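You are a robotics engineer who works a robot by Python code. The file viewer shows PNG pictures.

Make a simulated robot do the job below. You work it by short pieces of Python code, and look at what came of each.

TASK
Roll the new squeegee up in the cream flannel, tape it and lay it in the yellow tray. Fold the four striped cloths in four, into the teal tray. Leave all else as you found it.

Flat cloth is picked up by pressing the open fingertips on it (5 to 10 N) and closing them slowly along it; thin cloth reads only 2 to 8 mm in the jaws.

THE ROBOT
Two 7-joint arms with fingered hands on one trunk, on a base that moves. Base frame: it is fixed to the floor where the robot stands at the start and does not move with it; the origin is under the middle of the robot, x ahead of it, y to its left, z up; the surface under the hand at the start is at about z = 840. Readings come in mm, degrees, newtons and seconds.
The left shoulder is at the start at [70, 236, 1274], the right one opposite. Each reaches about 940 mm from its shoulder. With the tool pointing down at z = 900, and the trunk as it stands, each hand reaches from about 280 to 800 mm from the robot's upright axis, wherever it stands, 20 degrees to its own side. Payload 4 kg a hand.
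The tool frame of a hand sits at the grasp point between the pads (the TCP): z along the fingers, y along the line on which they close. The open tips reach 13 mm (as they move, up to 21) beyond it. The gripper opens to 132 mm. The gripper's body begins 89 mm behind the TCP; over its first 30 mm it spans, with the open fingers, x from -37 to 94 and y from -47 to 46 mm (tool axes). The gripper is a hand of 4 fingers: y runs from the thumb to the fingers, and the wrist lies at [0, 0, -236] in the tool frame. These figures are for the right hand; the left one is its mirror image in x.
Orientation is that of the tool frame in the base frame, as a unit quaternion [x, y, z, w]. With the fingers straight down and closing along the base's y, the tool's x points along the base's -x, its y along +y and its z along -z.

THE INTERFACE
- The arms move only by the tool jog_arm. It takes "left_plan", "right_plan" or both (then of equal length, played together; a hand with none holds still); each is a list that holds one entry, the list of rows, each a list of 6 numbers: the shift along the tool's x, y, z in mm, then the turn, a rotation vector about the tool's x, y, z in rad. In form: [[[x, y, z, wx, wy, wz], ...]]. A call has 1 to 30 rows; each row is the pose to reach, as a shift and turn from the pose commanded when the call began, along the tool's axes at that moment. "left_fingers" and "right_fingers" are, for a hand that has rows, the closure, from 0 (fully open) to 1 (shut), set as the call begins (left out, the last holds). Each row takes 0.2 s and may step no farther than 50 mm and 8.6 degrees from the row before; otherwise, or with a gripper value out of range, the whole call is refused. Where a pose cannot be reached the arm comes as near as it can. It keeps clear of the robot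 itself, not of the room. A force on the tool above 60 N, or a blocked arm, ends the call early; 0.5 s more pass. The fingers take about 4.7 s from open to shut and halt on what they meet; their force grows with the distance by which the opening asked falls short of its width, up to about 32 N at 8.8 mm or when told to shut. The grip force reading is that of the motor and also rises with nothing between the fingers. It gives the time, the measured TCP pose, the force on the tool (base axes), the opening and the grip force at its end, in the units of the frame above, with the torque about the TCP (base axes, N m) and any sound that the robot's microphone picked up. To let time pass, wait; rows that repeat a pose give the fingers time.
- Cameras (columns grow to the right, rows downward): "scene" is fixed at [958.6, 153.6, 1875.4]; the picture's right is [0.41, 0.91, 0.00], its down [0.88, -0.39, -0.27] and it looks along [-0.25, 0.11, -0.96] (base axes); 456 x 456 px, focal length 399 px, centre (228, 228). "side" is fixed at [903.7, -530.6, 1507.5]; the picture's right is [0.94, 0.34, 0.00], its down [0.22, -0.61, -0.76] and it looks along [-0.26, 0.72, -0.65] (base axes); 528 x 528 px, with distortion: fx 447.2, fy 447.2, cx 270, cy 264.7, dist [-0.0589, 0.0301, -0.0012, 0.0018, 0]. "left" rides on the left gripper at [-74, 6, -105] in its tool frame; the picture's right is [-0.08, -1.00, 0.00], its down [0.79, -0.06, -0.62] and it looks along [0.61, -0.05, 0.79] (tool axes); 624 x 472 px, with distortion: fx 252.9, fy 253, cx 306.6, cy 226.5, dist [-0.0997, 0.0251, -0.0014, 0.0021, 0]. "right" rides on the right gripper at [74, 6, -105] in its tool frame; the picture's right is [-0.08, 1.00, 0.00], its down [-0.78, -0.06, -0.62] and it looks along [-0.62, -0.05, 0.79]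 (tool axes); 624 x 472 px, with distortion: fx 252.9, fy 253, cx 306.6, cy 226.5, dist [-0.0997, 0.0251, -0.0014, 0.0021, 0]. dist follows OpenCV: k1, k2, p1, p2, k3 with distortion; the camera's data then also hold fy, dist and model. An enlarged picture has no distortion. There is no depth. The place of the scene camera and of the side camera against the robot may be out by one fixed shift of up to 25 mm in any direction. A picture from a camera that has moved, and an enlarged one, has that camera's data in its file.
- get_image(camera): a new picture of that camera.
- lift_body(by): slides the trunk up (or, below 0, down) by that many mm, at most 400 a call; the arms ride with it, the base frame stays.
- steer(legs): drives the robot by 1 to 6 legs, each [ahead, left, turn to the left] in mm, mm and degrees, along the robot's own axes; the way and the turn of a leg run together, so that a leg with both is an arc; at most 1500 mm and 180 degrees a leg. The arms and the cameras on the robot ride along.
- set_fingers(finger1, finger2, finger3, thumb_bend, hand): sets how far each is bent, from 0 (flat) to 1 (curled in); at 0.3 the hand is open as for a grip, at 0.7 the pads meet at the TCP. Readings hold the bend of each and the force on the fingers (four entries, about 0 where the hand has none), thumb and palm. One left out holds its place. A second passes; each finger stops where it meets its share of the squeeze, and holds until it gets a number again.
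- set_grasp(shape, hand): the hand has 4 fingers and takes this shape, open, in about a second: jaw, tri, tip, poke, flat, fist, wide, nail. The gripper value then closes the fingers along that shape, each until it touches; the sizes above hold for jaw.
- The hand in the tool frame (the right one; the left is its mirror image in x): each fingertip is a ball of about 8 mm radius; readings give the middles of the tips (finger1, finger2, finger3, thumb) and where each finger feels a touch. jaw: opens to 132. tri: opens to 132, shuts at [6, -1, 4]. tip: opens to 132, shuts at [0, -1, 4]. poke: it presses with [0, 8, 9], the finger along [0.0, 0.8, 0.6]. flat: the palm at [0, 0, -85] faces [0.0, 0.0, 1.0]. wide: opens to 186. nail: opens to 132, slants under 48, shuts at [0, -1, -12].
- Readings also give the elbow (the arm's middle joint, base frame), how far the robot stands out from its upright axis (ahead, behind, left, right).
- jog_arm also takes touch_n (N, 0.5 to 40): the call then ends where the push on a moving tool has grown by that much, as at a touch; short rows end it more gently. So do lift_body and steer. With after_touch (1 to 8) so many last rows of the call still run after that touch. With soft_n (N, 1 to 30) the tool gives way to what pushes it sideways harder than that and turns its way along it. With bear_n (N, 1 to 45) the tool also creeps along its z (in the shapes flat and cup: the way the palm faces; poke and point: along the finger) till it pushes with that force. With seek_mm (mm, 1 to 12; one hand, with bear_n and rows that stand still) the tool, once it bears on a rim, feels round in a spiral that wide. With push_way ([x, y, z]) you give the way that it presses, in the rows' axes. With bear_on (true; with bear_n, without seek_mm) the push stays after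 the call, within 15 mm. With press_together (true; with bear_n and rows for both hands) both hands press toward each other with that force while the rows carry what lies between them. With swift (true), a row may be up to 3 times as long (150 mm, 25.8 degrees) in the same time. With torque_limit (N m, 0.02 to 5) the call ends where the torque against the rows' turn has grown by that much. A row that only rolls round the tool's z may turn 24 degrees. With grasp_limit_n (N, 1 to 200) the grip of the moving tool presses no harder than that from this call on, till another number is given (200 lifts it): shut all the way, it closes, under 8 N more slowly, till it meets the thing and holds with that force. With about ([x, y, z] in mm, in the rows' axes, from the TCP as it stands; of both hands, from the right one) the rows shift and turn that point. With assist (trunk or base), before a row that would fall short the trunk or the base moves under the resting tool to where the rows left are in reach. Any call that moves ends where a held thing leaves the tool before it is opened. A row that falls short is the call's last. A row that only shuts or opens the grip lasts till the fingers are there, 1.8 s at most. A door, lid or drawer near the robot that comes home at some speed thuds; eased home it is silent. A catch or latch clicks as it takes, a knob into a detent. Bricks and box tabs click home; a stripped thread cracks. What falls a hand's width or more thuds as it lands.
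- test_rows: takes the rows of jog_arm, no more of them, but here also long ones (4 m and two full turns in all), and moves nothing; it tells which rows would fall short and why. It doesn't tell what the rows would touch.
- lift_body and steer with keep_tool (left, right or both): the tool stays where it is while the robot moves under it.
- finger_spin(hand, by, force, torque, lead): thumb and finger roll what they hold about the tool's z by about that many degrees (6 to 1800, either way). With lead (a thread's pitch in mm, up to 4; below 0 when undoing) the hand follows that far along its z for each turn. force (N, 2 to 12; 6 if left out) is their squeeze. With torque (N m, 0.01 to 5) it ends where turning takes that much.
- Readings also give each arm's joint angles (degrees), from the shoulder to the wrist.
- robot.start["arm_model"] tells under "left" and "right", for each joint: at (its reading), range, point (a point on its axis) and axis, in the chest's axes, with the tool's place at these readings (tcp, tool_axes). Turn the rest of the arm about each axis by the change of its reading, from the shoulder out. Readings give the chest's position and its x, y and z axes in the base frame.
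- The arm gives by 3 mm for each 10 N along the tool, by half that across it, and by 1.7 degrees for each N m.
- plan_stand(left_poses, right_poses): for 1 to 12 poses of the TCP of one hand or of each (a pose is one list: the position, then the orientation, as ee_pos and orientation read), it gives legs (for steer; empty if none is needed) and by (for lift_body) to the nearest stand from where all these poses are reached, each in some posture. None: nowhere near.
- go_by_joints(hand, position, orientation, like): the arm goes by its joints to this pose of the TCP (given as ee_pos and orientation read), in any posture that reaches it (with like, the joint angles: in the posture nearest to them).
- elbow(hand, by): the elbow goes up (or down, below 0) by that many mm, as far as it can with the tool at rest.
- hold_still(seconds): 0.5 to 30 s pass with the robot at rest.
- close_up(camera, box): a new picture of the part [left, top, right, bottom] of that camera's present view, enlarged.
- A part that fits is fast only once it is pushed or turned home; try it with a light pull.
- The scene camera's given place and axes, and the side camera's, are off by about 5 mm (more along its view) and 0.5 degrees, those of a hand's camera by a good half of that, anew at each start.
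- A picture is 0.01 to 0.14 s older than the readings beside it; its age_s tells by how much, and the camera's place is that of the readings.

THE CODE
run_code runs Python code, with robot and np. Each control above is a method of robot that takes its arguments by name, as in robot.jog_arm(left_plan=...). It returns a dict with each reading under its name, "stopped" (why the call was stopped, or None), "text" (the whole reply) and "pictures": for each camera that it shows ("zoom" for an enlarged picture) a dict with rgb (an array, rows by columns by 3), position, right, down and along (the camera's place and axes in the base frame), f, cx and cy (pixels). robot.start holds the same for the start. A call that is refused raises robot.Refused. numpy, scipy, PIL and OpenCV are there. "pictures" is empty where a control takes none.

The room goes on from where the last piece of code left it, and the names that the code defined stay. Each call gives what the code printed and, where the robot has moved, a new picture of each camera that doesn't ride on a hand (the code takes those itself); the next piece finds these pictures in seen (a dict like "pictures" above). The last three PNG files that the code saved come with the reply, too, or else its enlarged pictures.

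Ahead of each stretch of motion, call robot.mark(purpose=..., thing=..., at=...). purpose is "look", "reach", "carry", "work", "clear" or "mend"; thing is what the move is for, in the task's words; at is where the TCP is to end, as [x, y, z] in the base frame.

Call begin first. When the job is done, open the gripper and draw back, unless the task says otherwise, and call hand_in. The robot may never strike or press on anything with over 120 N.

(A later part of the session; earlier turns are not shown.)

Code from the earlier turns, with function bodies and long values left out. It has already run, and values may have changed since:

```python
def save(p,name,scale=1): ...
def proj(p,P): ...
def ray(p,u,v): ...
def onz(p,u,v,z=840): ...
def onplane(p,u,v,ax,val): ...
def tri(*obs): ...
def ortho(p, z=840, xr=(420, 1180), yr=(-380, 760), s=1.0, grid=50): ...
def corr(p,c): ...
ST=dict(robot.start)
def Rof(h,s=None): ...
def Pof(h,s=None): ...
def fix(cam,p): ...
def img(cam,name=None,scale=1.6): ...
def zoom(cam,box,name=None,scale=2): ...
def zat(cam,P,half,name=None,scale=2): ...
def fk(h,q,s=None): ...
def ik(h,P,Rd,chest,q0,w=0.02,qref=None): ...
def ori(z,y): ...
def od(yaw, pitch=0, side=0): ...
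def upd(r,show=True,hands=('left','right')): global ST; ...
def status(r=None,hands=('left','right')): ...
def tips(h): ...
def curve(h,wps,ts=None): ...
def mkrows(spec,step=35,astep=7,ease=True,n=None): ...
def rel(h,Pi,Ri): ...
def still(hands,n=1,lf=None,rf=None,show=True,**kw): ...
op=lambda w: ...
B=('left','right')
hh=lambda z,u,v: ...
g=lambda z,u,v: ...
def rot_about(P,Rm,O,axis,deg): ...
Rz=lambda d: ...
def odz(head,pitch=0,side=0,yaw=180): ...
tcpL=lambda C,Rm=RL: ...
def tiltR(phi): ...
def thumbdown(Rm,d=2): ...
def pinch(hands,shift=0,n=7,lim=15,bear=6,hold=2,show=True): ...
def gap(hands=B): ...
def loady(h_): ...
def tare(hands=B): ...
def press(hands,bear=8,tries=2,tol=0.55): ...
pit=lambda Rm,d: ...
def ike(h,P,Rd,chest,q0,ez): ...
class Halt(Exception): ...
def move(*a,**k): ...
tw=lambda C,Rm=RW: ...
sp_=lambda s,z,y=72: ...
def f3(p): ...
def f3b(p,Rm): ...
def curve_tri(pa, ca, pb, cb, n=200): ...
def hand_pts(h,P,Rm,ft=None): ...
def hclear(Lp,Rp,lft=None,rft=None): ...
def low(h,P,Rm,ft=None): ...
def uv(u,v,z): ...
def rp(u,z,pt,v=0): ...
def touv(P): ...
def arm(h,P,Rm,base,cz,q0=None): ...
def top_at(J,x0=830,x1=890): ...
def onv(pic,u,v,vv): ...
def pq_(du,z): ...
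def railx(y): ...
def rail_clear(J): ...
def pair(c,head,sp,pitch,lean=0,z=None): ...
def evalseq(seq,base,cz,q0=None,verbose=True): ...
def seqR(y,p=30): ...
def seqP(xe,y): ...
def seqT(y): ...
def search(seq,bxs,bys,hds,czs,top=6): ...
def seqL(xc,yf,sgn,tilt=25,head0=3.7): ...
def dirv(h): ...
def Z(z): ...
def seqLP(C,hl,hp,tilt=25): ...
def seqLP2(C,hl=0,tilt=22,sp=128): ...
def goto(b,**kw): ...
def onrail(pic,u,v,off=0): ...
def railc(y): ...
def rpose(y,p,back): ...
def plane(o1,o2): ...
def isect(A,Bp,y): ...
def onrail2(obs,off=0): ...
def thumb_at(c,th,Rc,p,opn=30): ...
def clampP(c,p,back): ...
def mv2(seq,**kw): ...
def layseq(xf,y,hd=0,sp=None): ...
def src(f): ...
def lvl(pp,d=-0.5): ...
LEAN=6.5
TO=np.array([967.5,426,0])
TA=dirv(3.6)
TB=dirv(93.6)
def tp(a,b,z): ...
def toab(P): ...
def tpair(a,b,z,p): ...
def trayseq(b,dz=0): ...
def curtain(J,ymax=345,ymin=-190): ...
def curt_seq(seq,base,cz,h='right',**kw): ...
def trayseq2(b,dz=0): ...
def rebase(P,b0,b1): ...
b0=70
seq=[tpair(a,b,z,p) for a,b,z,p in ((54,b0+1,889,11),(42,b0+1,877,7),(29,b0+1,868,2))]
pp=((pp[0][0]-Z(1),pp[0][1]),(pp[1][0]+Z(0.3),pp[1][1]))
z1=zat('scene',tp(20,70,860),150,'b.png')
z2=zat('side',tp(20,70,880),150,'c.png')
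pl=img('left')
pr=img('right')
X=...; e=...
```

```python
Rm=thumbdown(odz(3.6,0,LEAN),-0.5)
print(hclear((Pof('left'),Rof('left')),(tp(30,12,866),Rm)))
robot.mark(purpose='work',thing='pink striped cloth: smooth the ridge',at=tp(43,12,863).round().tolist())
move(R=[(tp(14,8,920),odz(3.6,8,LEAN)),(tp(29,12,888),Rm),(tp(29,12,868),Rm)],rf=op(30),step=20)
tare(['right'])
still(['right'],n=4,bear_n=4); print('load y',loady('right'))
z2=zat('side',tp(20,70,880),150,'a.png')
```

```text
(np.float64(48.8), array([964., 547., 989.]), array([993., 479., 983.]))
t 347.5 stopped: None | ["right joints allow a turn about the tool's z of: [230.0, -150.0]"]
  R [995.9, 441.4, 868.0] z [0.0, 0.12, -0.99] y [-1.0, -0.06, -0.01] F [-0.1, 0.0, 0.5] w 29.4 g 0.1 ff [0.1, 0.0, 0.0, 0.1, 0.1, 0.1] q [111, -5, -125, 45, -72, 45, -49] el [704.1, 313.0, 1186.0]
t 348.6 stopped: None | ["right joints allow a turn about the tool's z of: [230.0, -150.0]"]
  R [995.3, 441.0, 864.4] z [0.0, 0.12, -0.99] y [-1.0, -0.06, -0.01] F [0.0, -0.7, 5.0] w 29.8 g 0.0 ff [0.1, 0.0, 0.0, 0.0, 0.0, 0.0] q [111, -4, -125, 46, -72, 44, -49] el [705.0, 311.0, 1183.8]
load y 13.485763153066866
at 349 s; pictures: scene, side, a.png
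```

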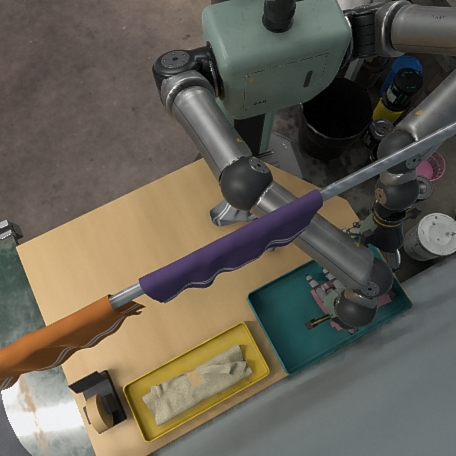

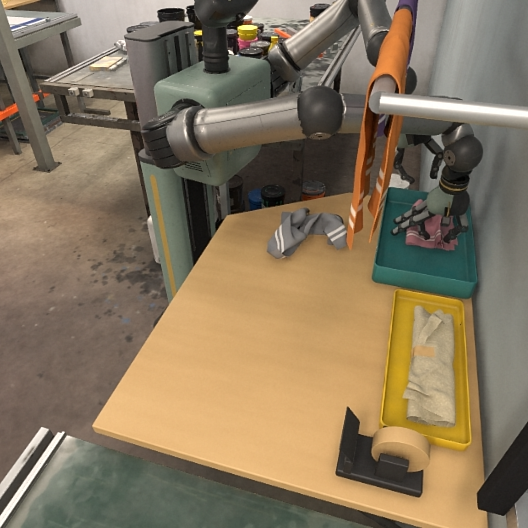

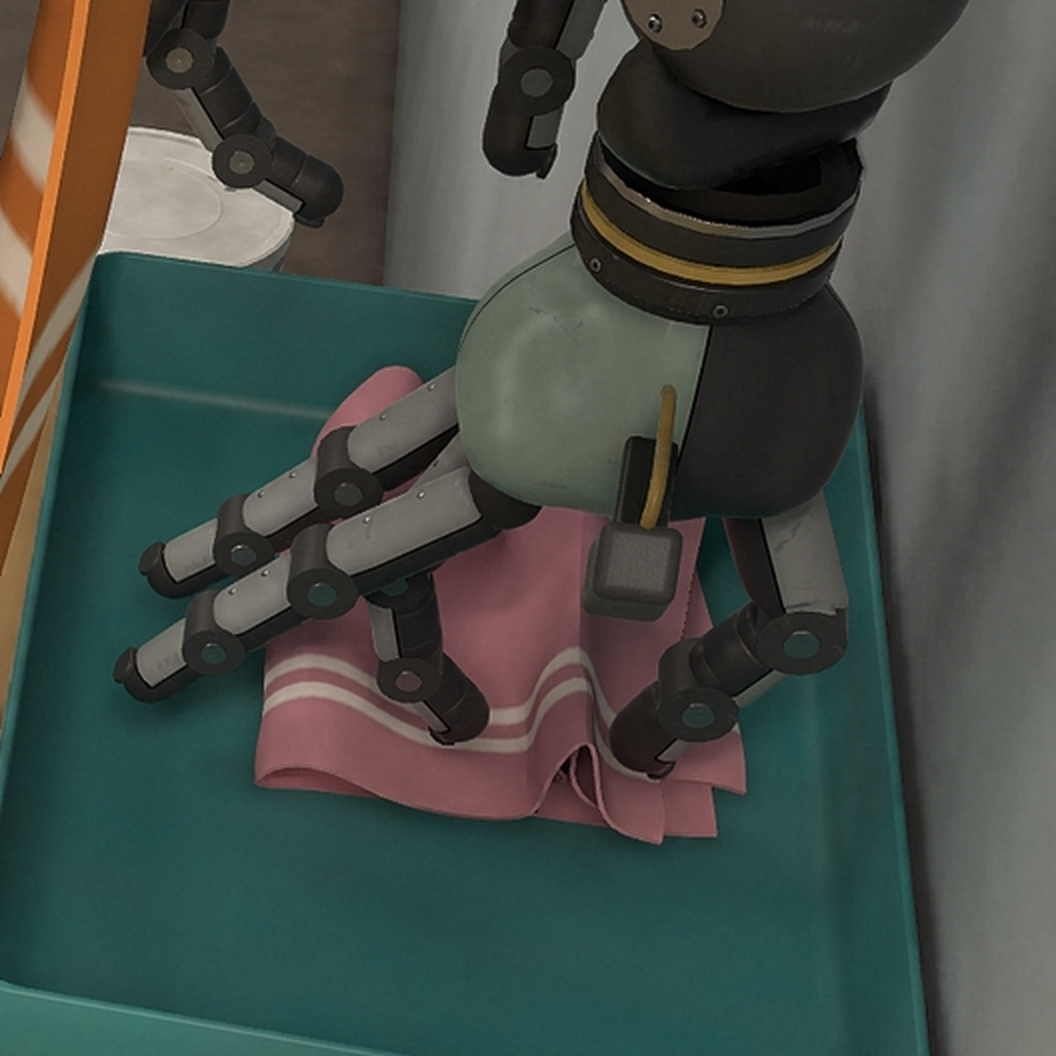

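```python
P=Pof('right'); Rm=thumbdown(Rof('right'),1.0)
move(R=[(P+TA*12,Rm)],n=5,ease=False,hold=1,rf=op(54),bear_n=4); print('load y',loady('right'))
z2=zat('side',tp(20,70,880),150,'a.png'); pr=img('right','b.png')
```

```text
t 350.3 stopped: None | ["right joints allow a turn about the tool's z of: [240.0, -140.0]"]
  R [1007.9, 442.0, 863.3] z [-0.02, 0.11, -0.99] y [-1.0, -0.06, 0.01] F [-0.2, -0.1, 2.1] w 34.4 g 3.3 ff [0.0, 0.0, 0.1, 0.1, 0.1, 0.0] q [109, -11, -135, 35, -71, 56, -51] el [706.1, 347.0, 1169.1]
load y -25.504018964959187
at 350 s; pictures: scene, side, a.png, b.png
```

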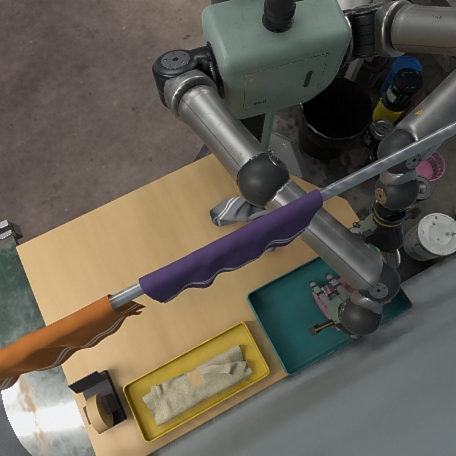

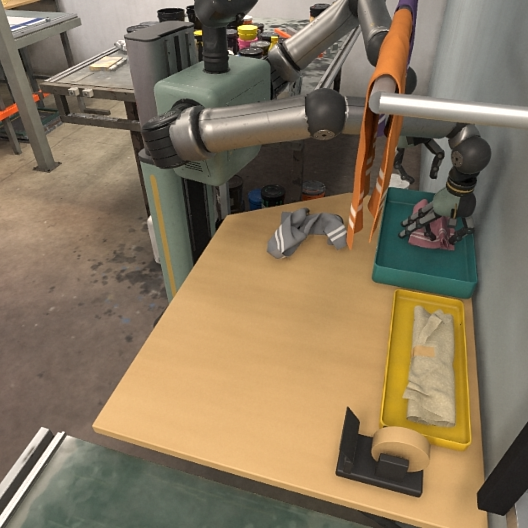

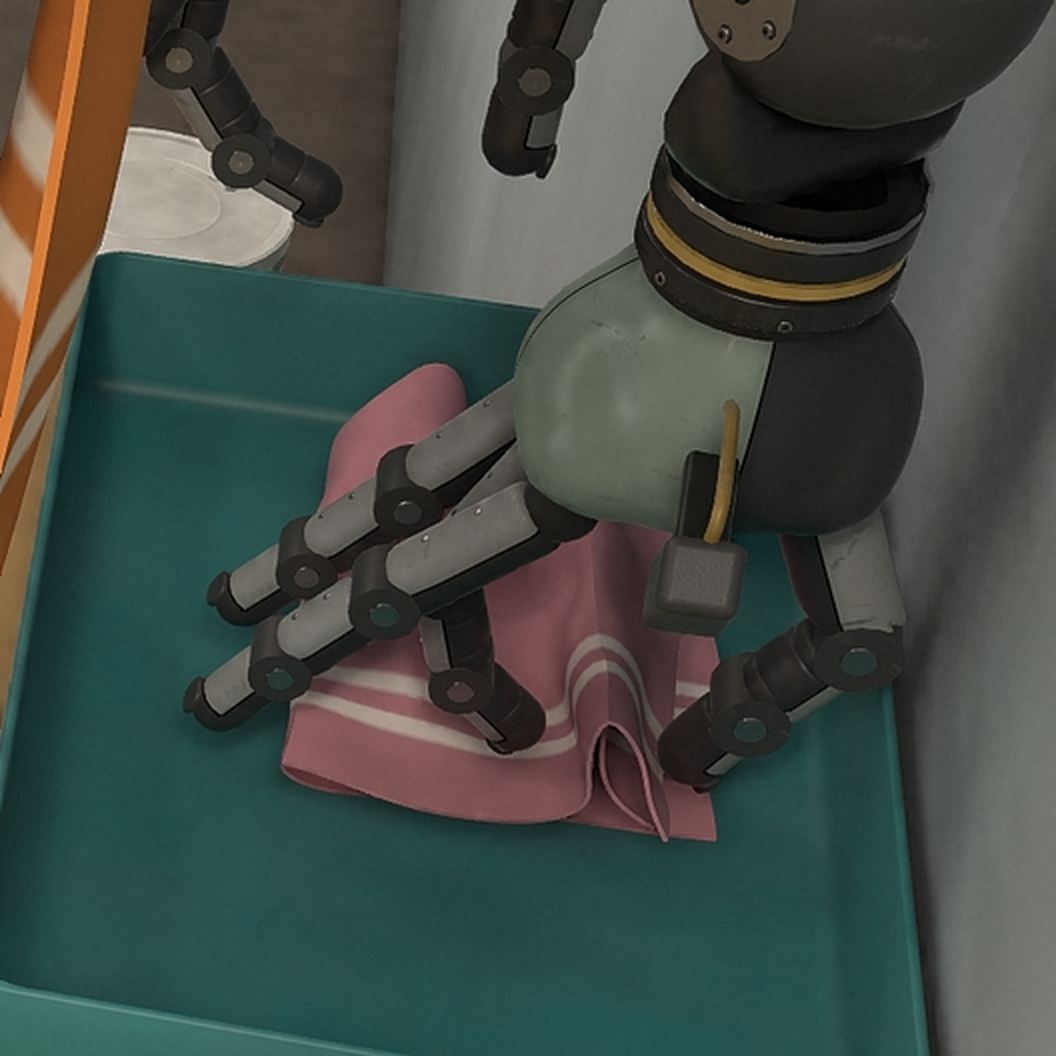

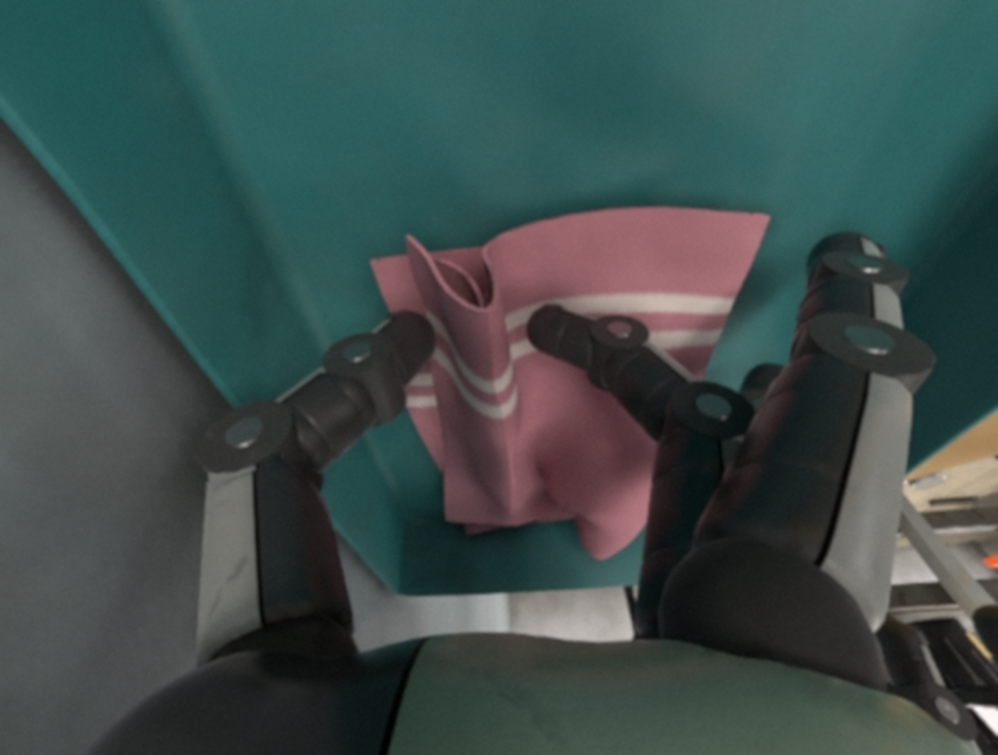

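```python
Rm=odz(3.6,-4,LEAN)
robot.mark(purpose='mend',thing='pink striped cloth: draw the ridge flat',at=tp(-10,14,864).round().tolist())
move(R=[(tp(41,12,885),Rof('right')),(tp(34,12,906),odz(3.6,0,LEAN))],step=16,rf=op(34),show=False)
move(R=[(tp(20,14,903),Rm),(tp(16,14,888),Rm),(tp(16,14,868),Rm)],n=7,rf=op(4),show=False)
tare(['right'])
still(['right'],n=3,bear_n=3)
move(R=[(Pof('right')-TA*26,Rof('right'))],n=5,bear_n=3)
z2=zat('side',tp(20,70,880),150,'a.png'); pr=img('right','b.png')
```

```text
t 355.0 stopped: None | ["right joints allow a turn about the tool's z of: [230.0, -140.0]"]
  R [981.8, 441.2, 867.5] z [-0.08, 0.11, -0.99] y [-1.0, -0.07, 0.07] F [-1.8, -0.1, 2.9] w 4.9 g 0.0 ff [0.0, 0.0, 0.1, 0.0, 0.1, 0.0] q [113, -8, -135, 46, -67, 56, -45] el [699.8, 327.9, 1194.1]
t 356.6 stopped: None | ["right joints allow a turn about the tool's z of: [220.0, -150.0]"]
  R [955.9, 440.1, 866.6] z [-0.08, 0.11, -0.99] y [-1.0, -0.07, 0.07] F [0.8, 0.4, 0.7] w 4.4 g 0.1 ff [0.6, 0.0, 0.0, 0.0, 0.0, 0.1] q [115, -1, -126, 58, -69, 47, -41] el [696.1, 290.0, 1209.0]
at 357 s; pictures: scene, side, a.png, b.png
```

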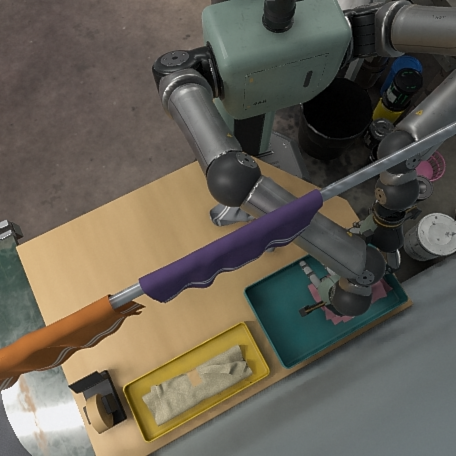

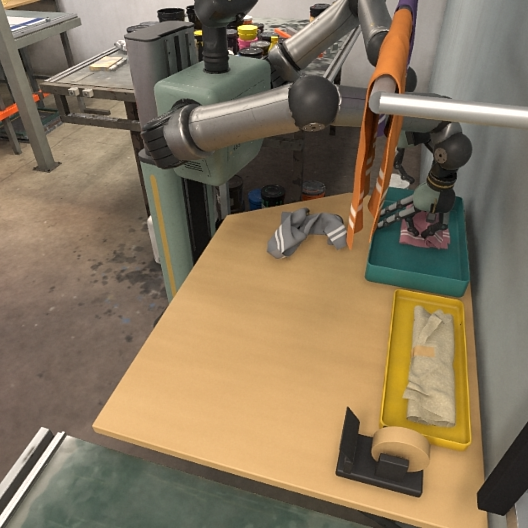

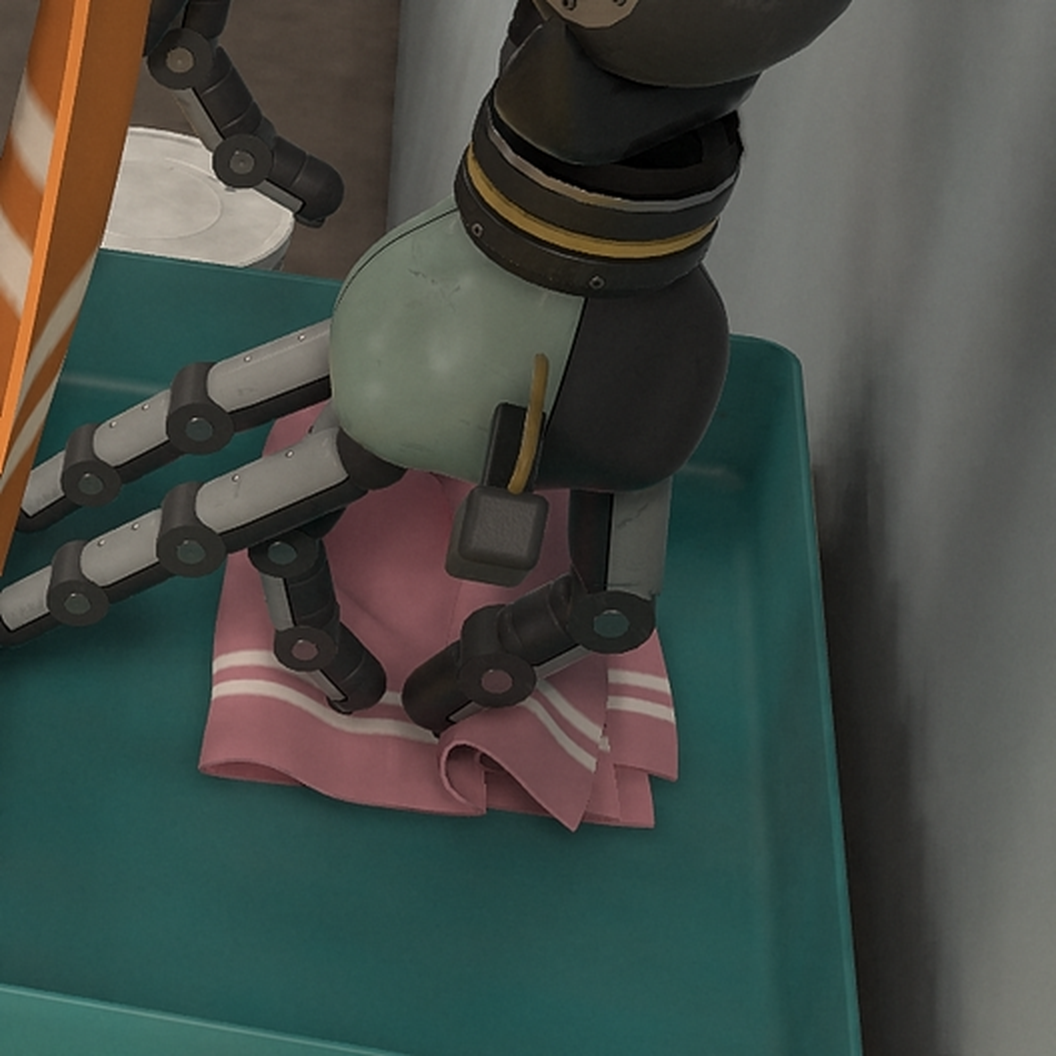

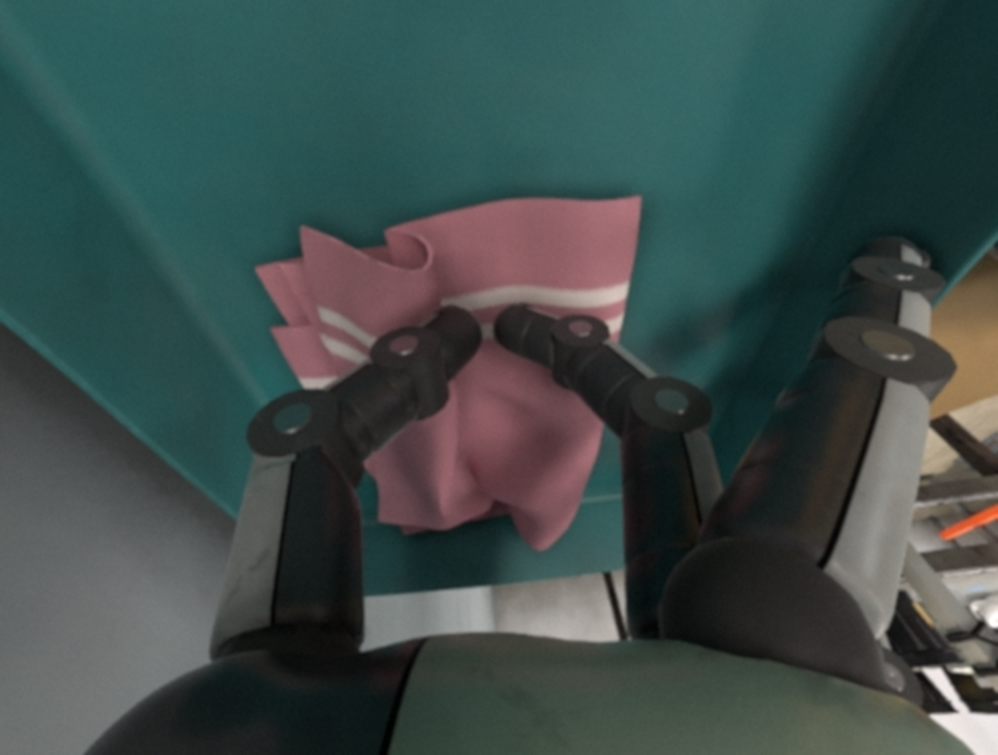

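```python
z3=zat('scene',tp(-10,0,880),230,'a.png'); z4=zat('side',tp(-10,0,880),200,'b.png')
print(TO,TA,TB)
for nm,o in (('top corner',(hh(z2,573,829),g(pr,303,227))),('c4',(hh(z2,653,827),g(pr,256,267))),('c3',(hh(z2,677,781),g(pr,272,328))),('apex',(hh(z2,455,742),g(pr,425,255))),('foldR',(hh(z2,199,768),g(pr,640,197)))):
    X,e=tri(*o); print(nm,toab(X).round(1),e)
```

```text
[967.5 426.    0. ] [1.  0.1 0. ] [-0.1  1.   0. ]
top corner [ 36.9 -23.3 852.2] [0.7, 0.7]
c4 [ 58.1 -10.7 847.8] [0.6, 0.6]
c3 [ 65.4  15.5 845. ] [0.6, 0.6]
apex [  2.5 -21.1 872.2] [1.2, 1.2]
foldR [-58.  -22.7 853.1] [1.2, 1.2]
at 357 s; pictures: a.png, b.png
```

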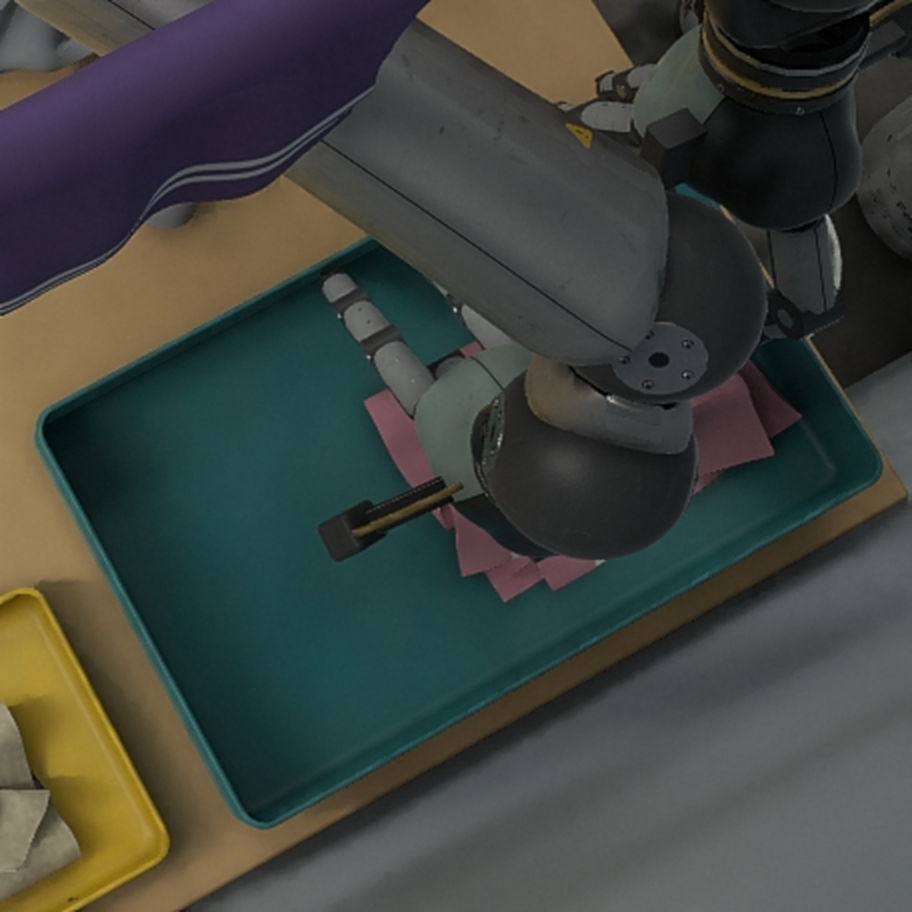

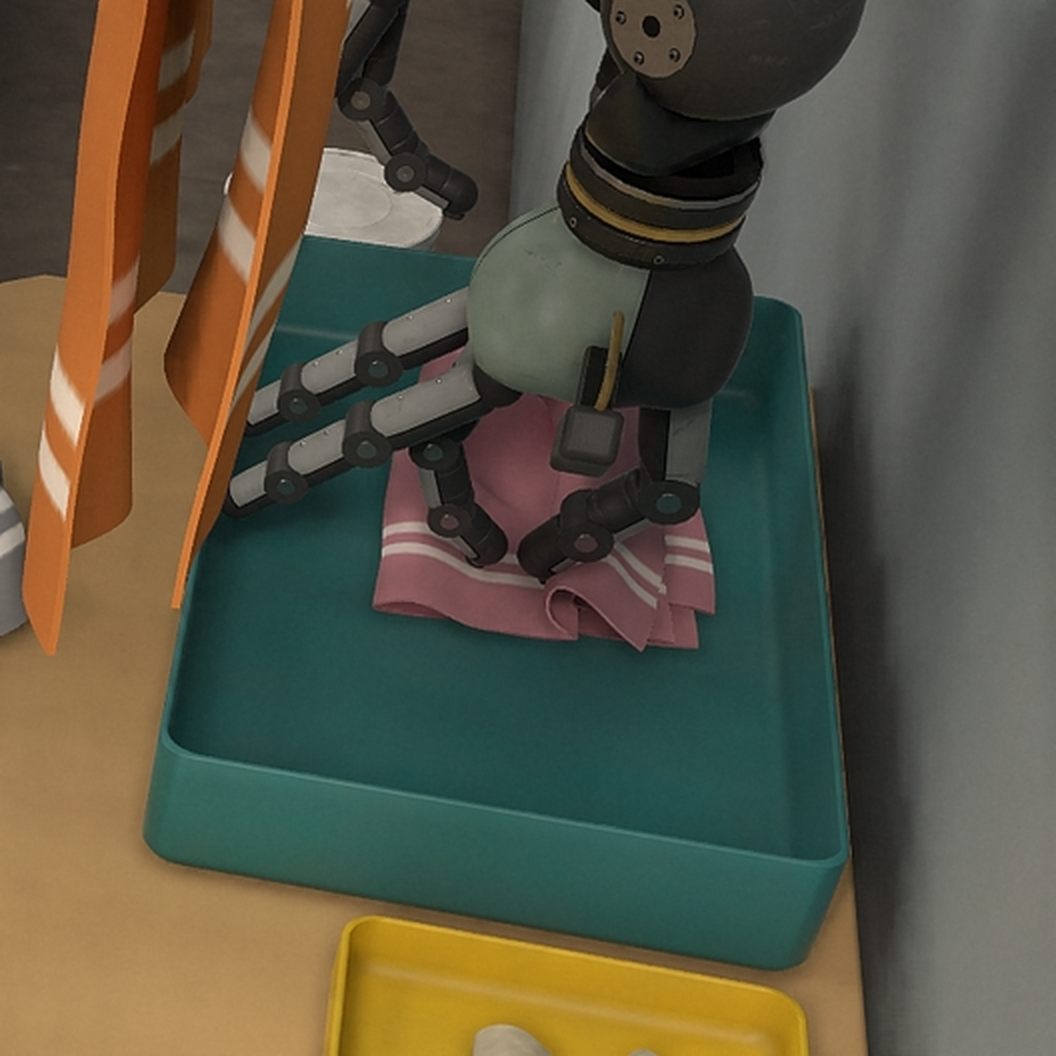

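```python
Rm=odz(3.6,-7,LEAN)
way=[(tp(-9,14,890),Rof('right')),(tp(4,12,895),Rm),(tp(9,12,885),Rm),(tp(9,12,871),Rm)]
r=move(R=way+[(tp(35,12,867),Rm)],test=True)
if 'every row' in r['text']:
    robot.mark(purpose='mend',thing='pink striped cloth: draw the hem out',at=tp(35,12,867).round().tolist())
    move(R=way,step=12,rf=op(30),show=False)
    tare(['right']); still(['right'],n=3,bear_n=3); print('load y',loady('right'))
    z2=zat('side',tp(20,70,880),150,'a.png'); pr=img('right','b.png')
```

```text
rows 5 right hand would fall short: row 4, 5 (row 4: joint 3 at its end (1 is at the shoulder); short by 6.0 mm and 0.0 degrees; another posture of the arm reaches the last pose; with assist the robot looks for a place from which the rows are in reach)
right fingertips at the last pose, as now bent (base frame): [[903.0, 410.0, 889.0], [991.0, 440.0, 863.0], [900.0, 455.0, 895.0], [1012.0, 441.0, 863.0]]
at 357 s; pictures: scene, side
```

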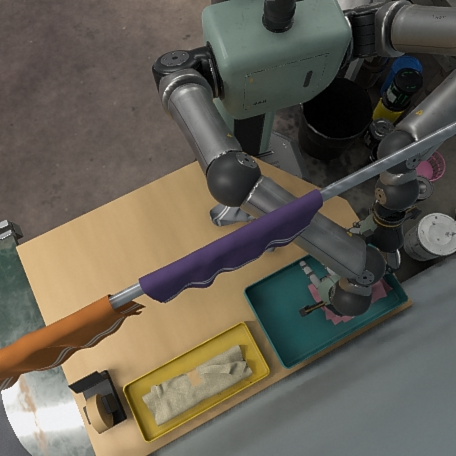

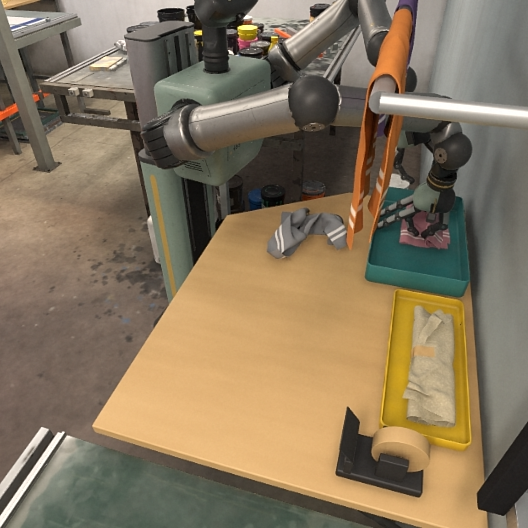

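```python
Rm=odz(3.6,-4.5,LEAN)
way=[(tp(-8,14,890),Rof('right')),(tp(-3,12,896),Rm),(tp(-1,11,885),Rm),(tp(-1,11,870),Rm)]
r=move(R=way+[(tp(25,11,866),Rm)],test=True)
if 'every row' in r['text']:
    robot.mark(purpose='mend',thing='pink striped cloth: draw the hem out',at=tp(25,11,867).round().tolist())
    move(R=way[:2],n=3,show=False)
    move(R=way[2:],n=8,rf=op(50),show=False)
    tare(['right']); still(['right'],n=3,bear_n=3); print('load y',loady('right'))
    z2=zat('side',tp(20,70,880),150,'a.png'); pr=img('right','b.png')
```

```text
rows 4 every row is in reach
right fingertips at the last pose, as now bent (base frame): [[893.0, 408.0, 883.0], [982.0, 438.0, 862.0], [889.0, 454.0, 890.0], [1003.0, 439.0, 862.0]]
t 360.9 stopped: None | ["right joints allow a turn about the tool's z of: [220.0, -150.0]"]
  R [965.2, 436.8, 868.7] z [-0.09, 0.11, -0.99] y [-0.99, -0.06, 0.08] F [-0.4, 0.0, 1.2] w 50.5 g 0.1 ff [0.0, 0.1, 0.1, 0.0, 0.0, 0.1] q [114, -4, -130, 52, -69, 52, -44] el [698.2, 307.1, 1204.2]
load y -31.280958341283206
at 361 s; pictures: scene, side, a.png, b.png
```

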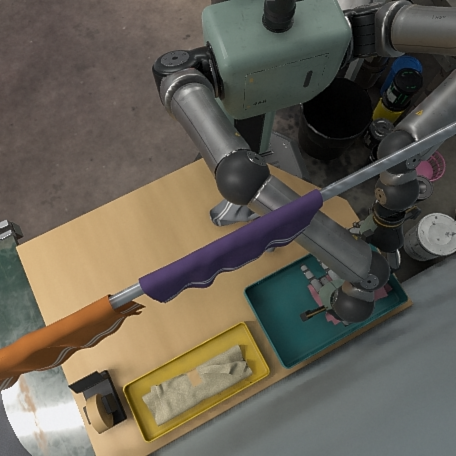

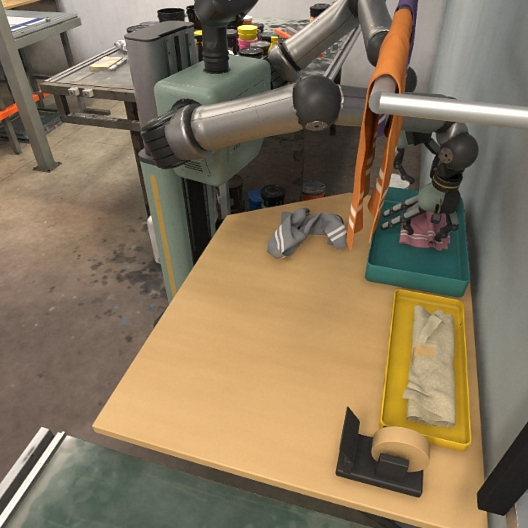

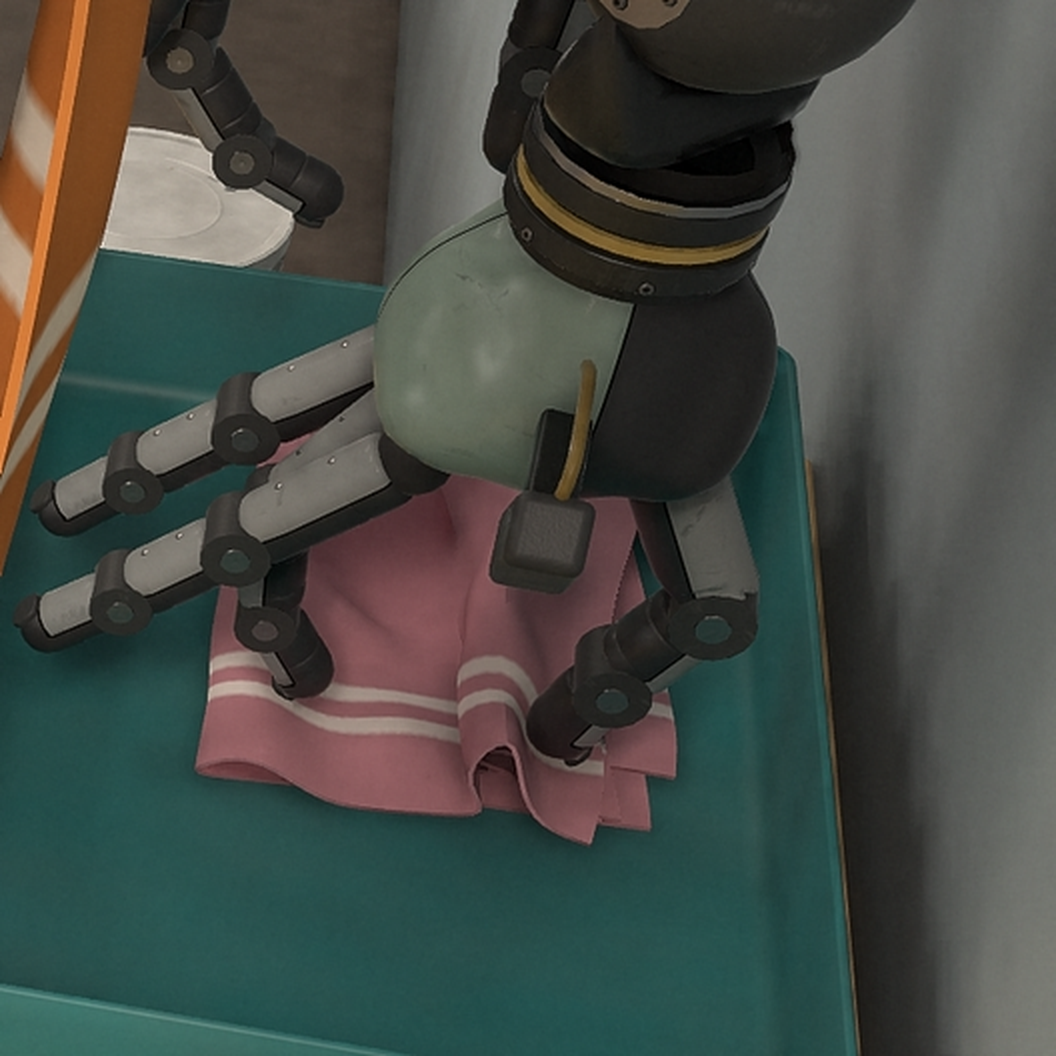

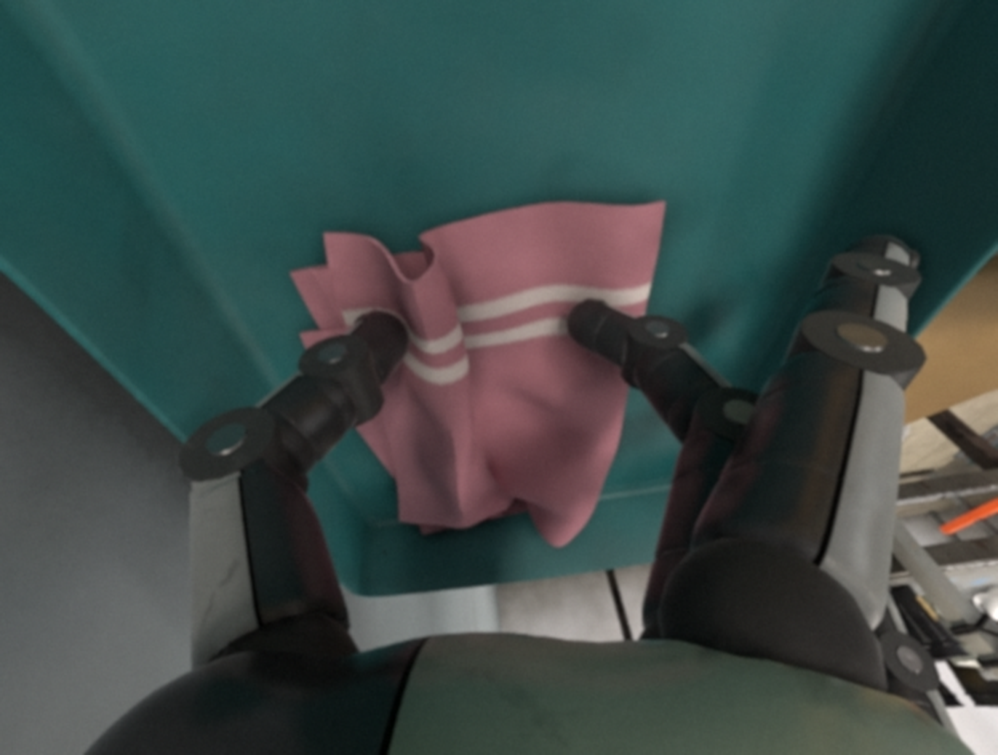

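```python
P=Pof('right'); Rm=Rof('right')
move(R=[(P-Z(1.5)+TA*1,Rm),(P-Z(1.5)+TA*26,Rm)],n=6,bear_n=3)
z2=zat('side',tp(20,70,880),150,'a.png'); pr=img('right','b.png')
```

```text
t 362.6 stopped: None | ["right joints allow a turn about the tool's z of: [230.0, -140.0]"]
  R [991.4, 438.5, 867.2] z [-0.09, 0.11, -0.99] y [-1.0, -0.06, 0.08] F [-1.0, -0.1, 1.5] w 51.1 g 0.1 ff [0.1, 0.0, 0.1, 0.0, 0.5, 0.1] q [112, -11, -141, 40, -66, 63, -46] el [702.0, 345.9, 1182.1]
at 364 s; pictures: scene, side, a.png, b.png
```

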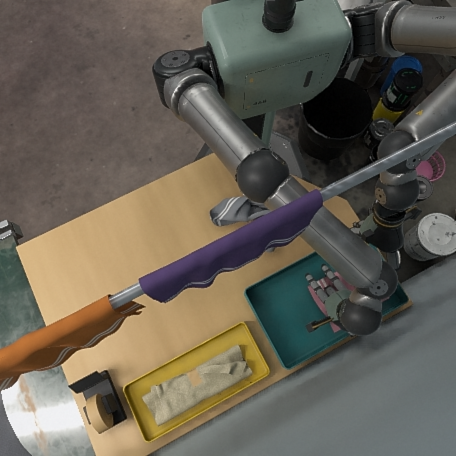

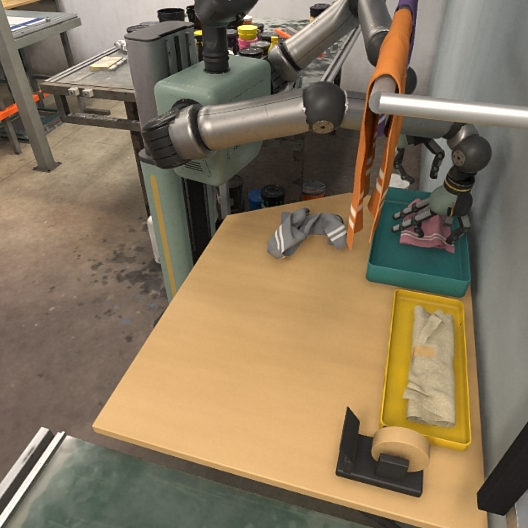

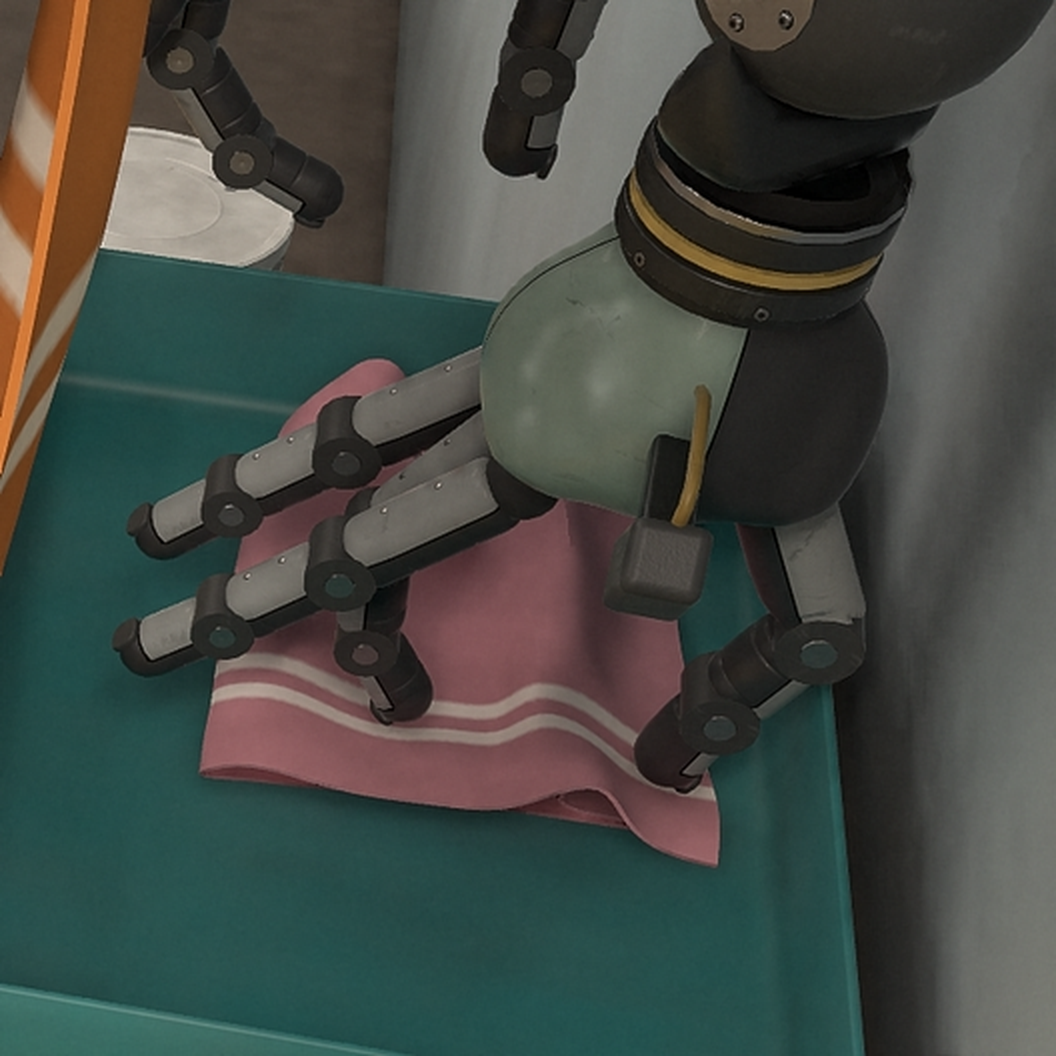

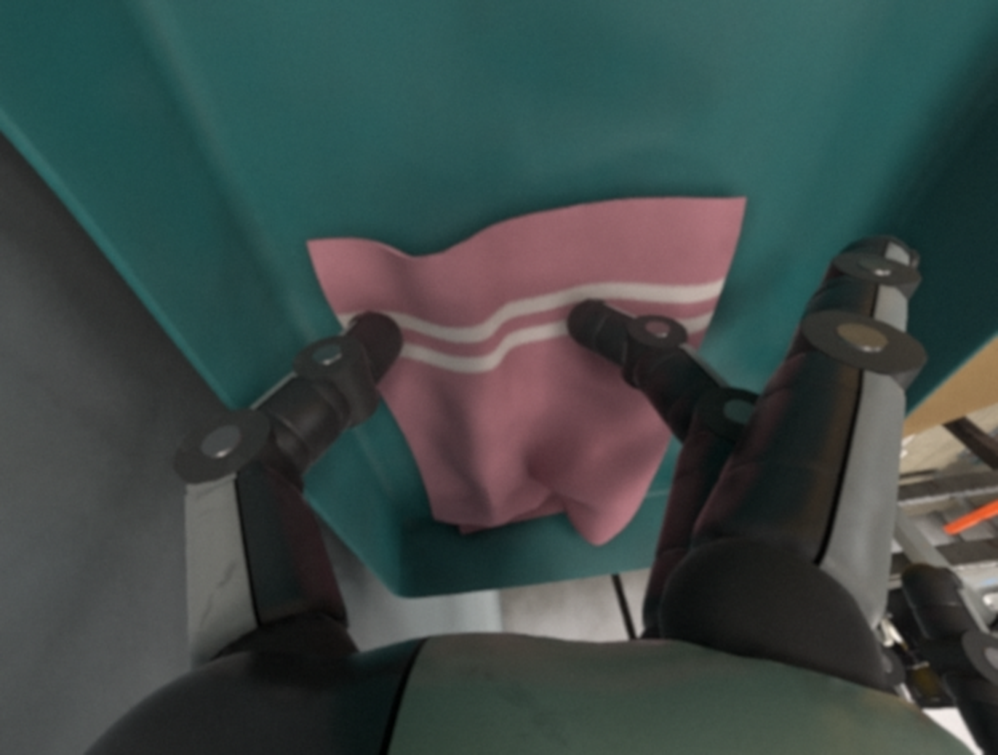

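```python
z1=zat('scene',[845,218,1340],190,'a.png')
z2=zat('side',[850,100,1320],160,'b.png')
```

```text
at 364 s; pictures: a.png, b.png
```

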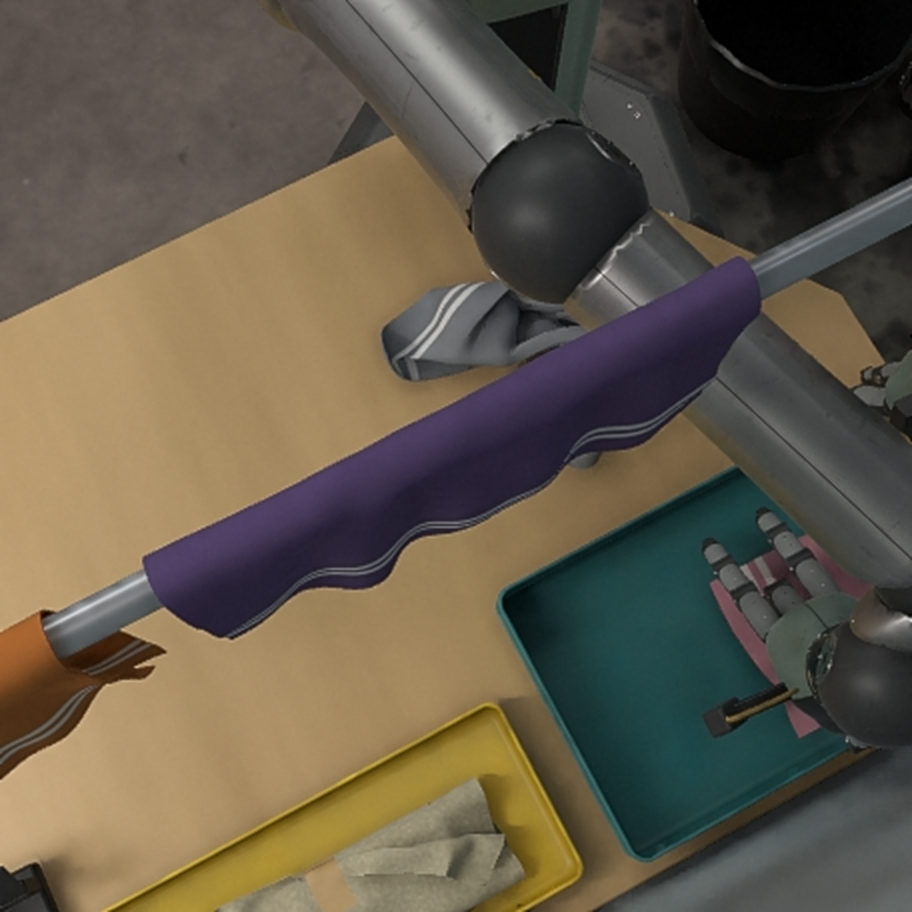

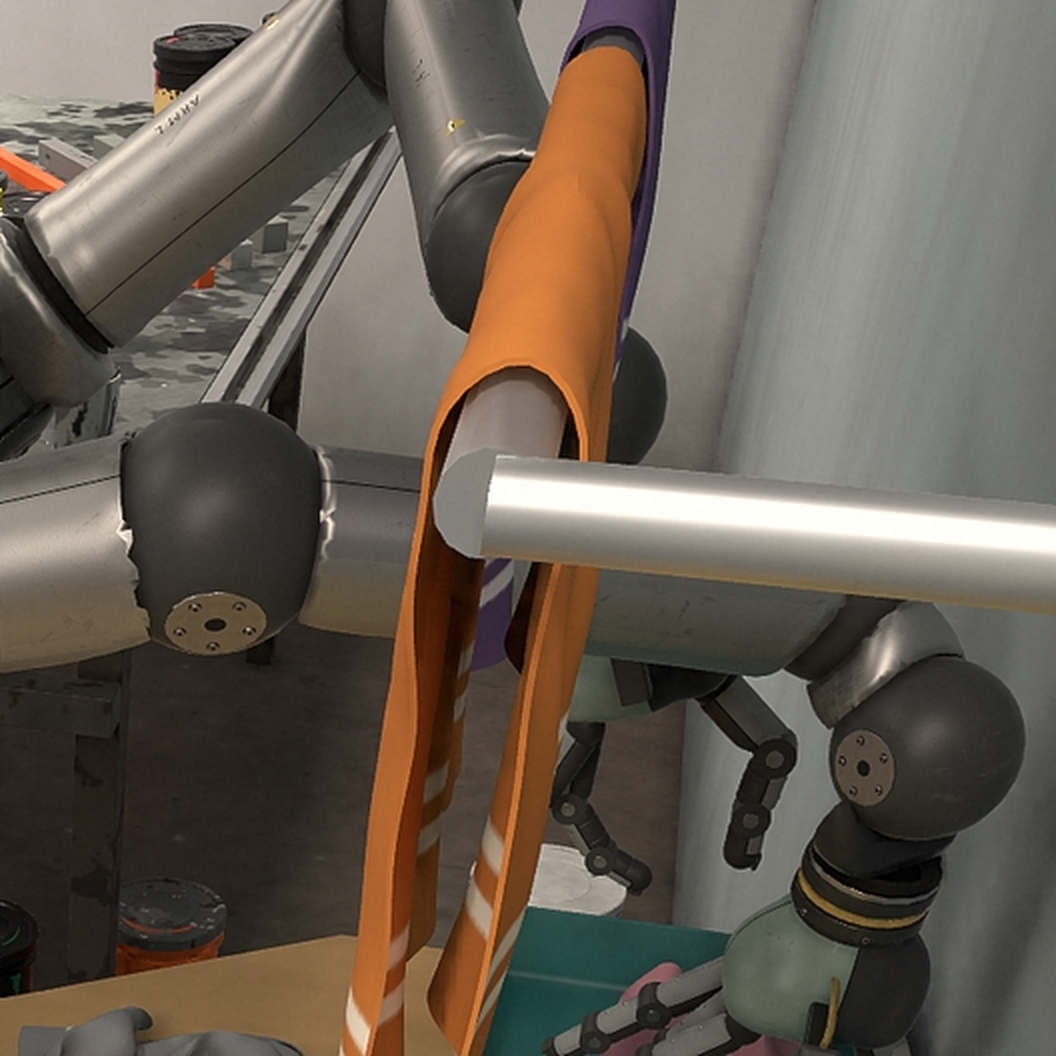

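```python
print(onz(*hh(z1,148,580),1412),onz(*hh(z1,752,275),1412))
yl,yr=322,116
B1=(168,170,15); Bnow=tuple(ST['robot x, y, heading'])
def rebpose(pose,b0,b1,dz=0):
    P,Rm=pose; return (rebase(P,b0,b1)+Z(dz),Rz(b0[2]-b1[2])@Rm)
pre=(rpose(yl,70,85),rpose(yr,70,85))
dzc=ST['chest position'][2]-1440
pre0=tuple(rebpose(p,Bnow,B1,dzc) for p in pre); print([p[0].round() for p in pre0])
out=[((Pof('left'),Rof('left')),(Pof('right')+Z(30),Rof('right'))),(( tp(-40,125,975),odz(3.6,28,-LEAN)),(tp(-10,0,935),odz(3.6,14,LEAN))),((tp(-60,105,1010),odz(-4,46,-3)),(tp(-60,-60,995),odz(-4,42,3))),pre0]
q0={h:np.array(ST[h+'_joint angles'],float) for h in B}
print(evalseq(out,Bnow,ST['chest position'][2],q0),curt_seq(out,Bnow,ST['chest position'][2]),curt_seq(out,Bnow,ST['chest position'][2],h='left'))
r=mv2(out,test=True)
```

```text
[ 855.7   92.9 1412. ] [ 841.5  340.7 1412. ]
[array([ 938.,  456., 1071.]), array([ 873.,  260., 1071.])]
0  l [134, 19, -118, 103, -63, 13, 3] e0/0 rail 81 el [691, 827, 1303] r [114, -12, -145, 38, -65, 68, -46] e2/0 rail 152 el [696, 355, 1193] arms 138
1  l [136, 21, -117, 109, -64, 9, 6] e0/0 rail 85 el [681, 837, 1311] r [128, 12, -125, 84, -53, 31, -25] e0/0 rail 102 el [643, 219, 1280] arms 176
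2  l [142, 17, -116, 121, -66, -8, 13] e0/0 rail 94 el [657, 817, 1339] r [142, 28, -125, 120, -54, -5, -6] e0/0 rail 145 el [559, 136, 1322] arms 185
3  l [141, 12, -118, 121, -59, -34, 7] e0/0 rail 93 el [659, 786, 1342] r [155, 26, -133, 138, -72, -32, 25] e0/0 rail 221 el [510, 153, 1363] arms 183
-0.3 [21, -28, 40, 98] [170, 176, 173, 144]
rows 14 every row is in reach
left fingertips at the last pose, as now bent (base frame): [[901.0, 492.0, 979.0], [934.0, 457.0, 1045.0], [887.0, 448.0, 980.0], [950.0, 452.0, 1097.0]]
right fingertips at the last pose, as now bent (base frame): [[822.0, 252.0, 977.0], [866.0, 262.0, 1036.0], [835.0, 296.0, 976.0], [886.0, 255.0, 1102.0]]
at 364 s; pictures: scene, side
```

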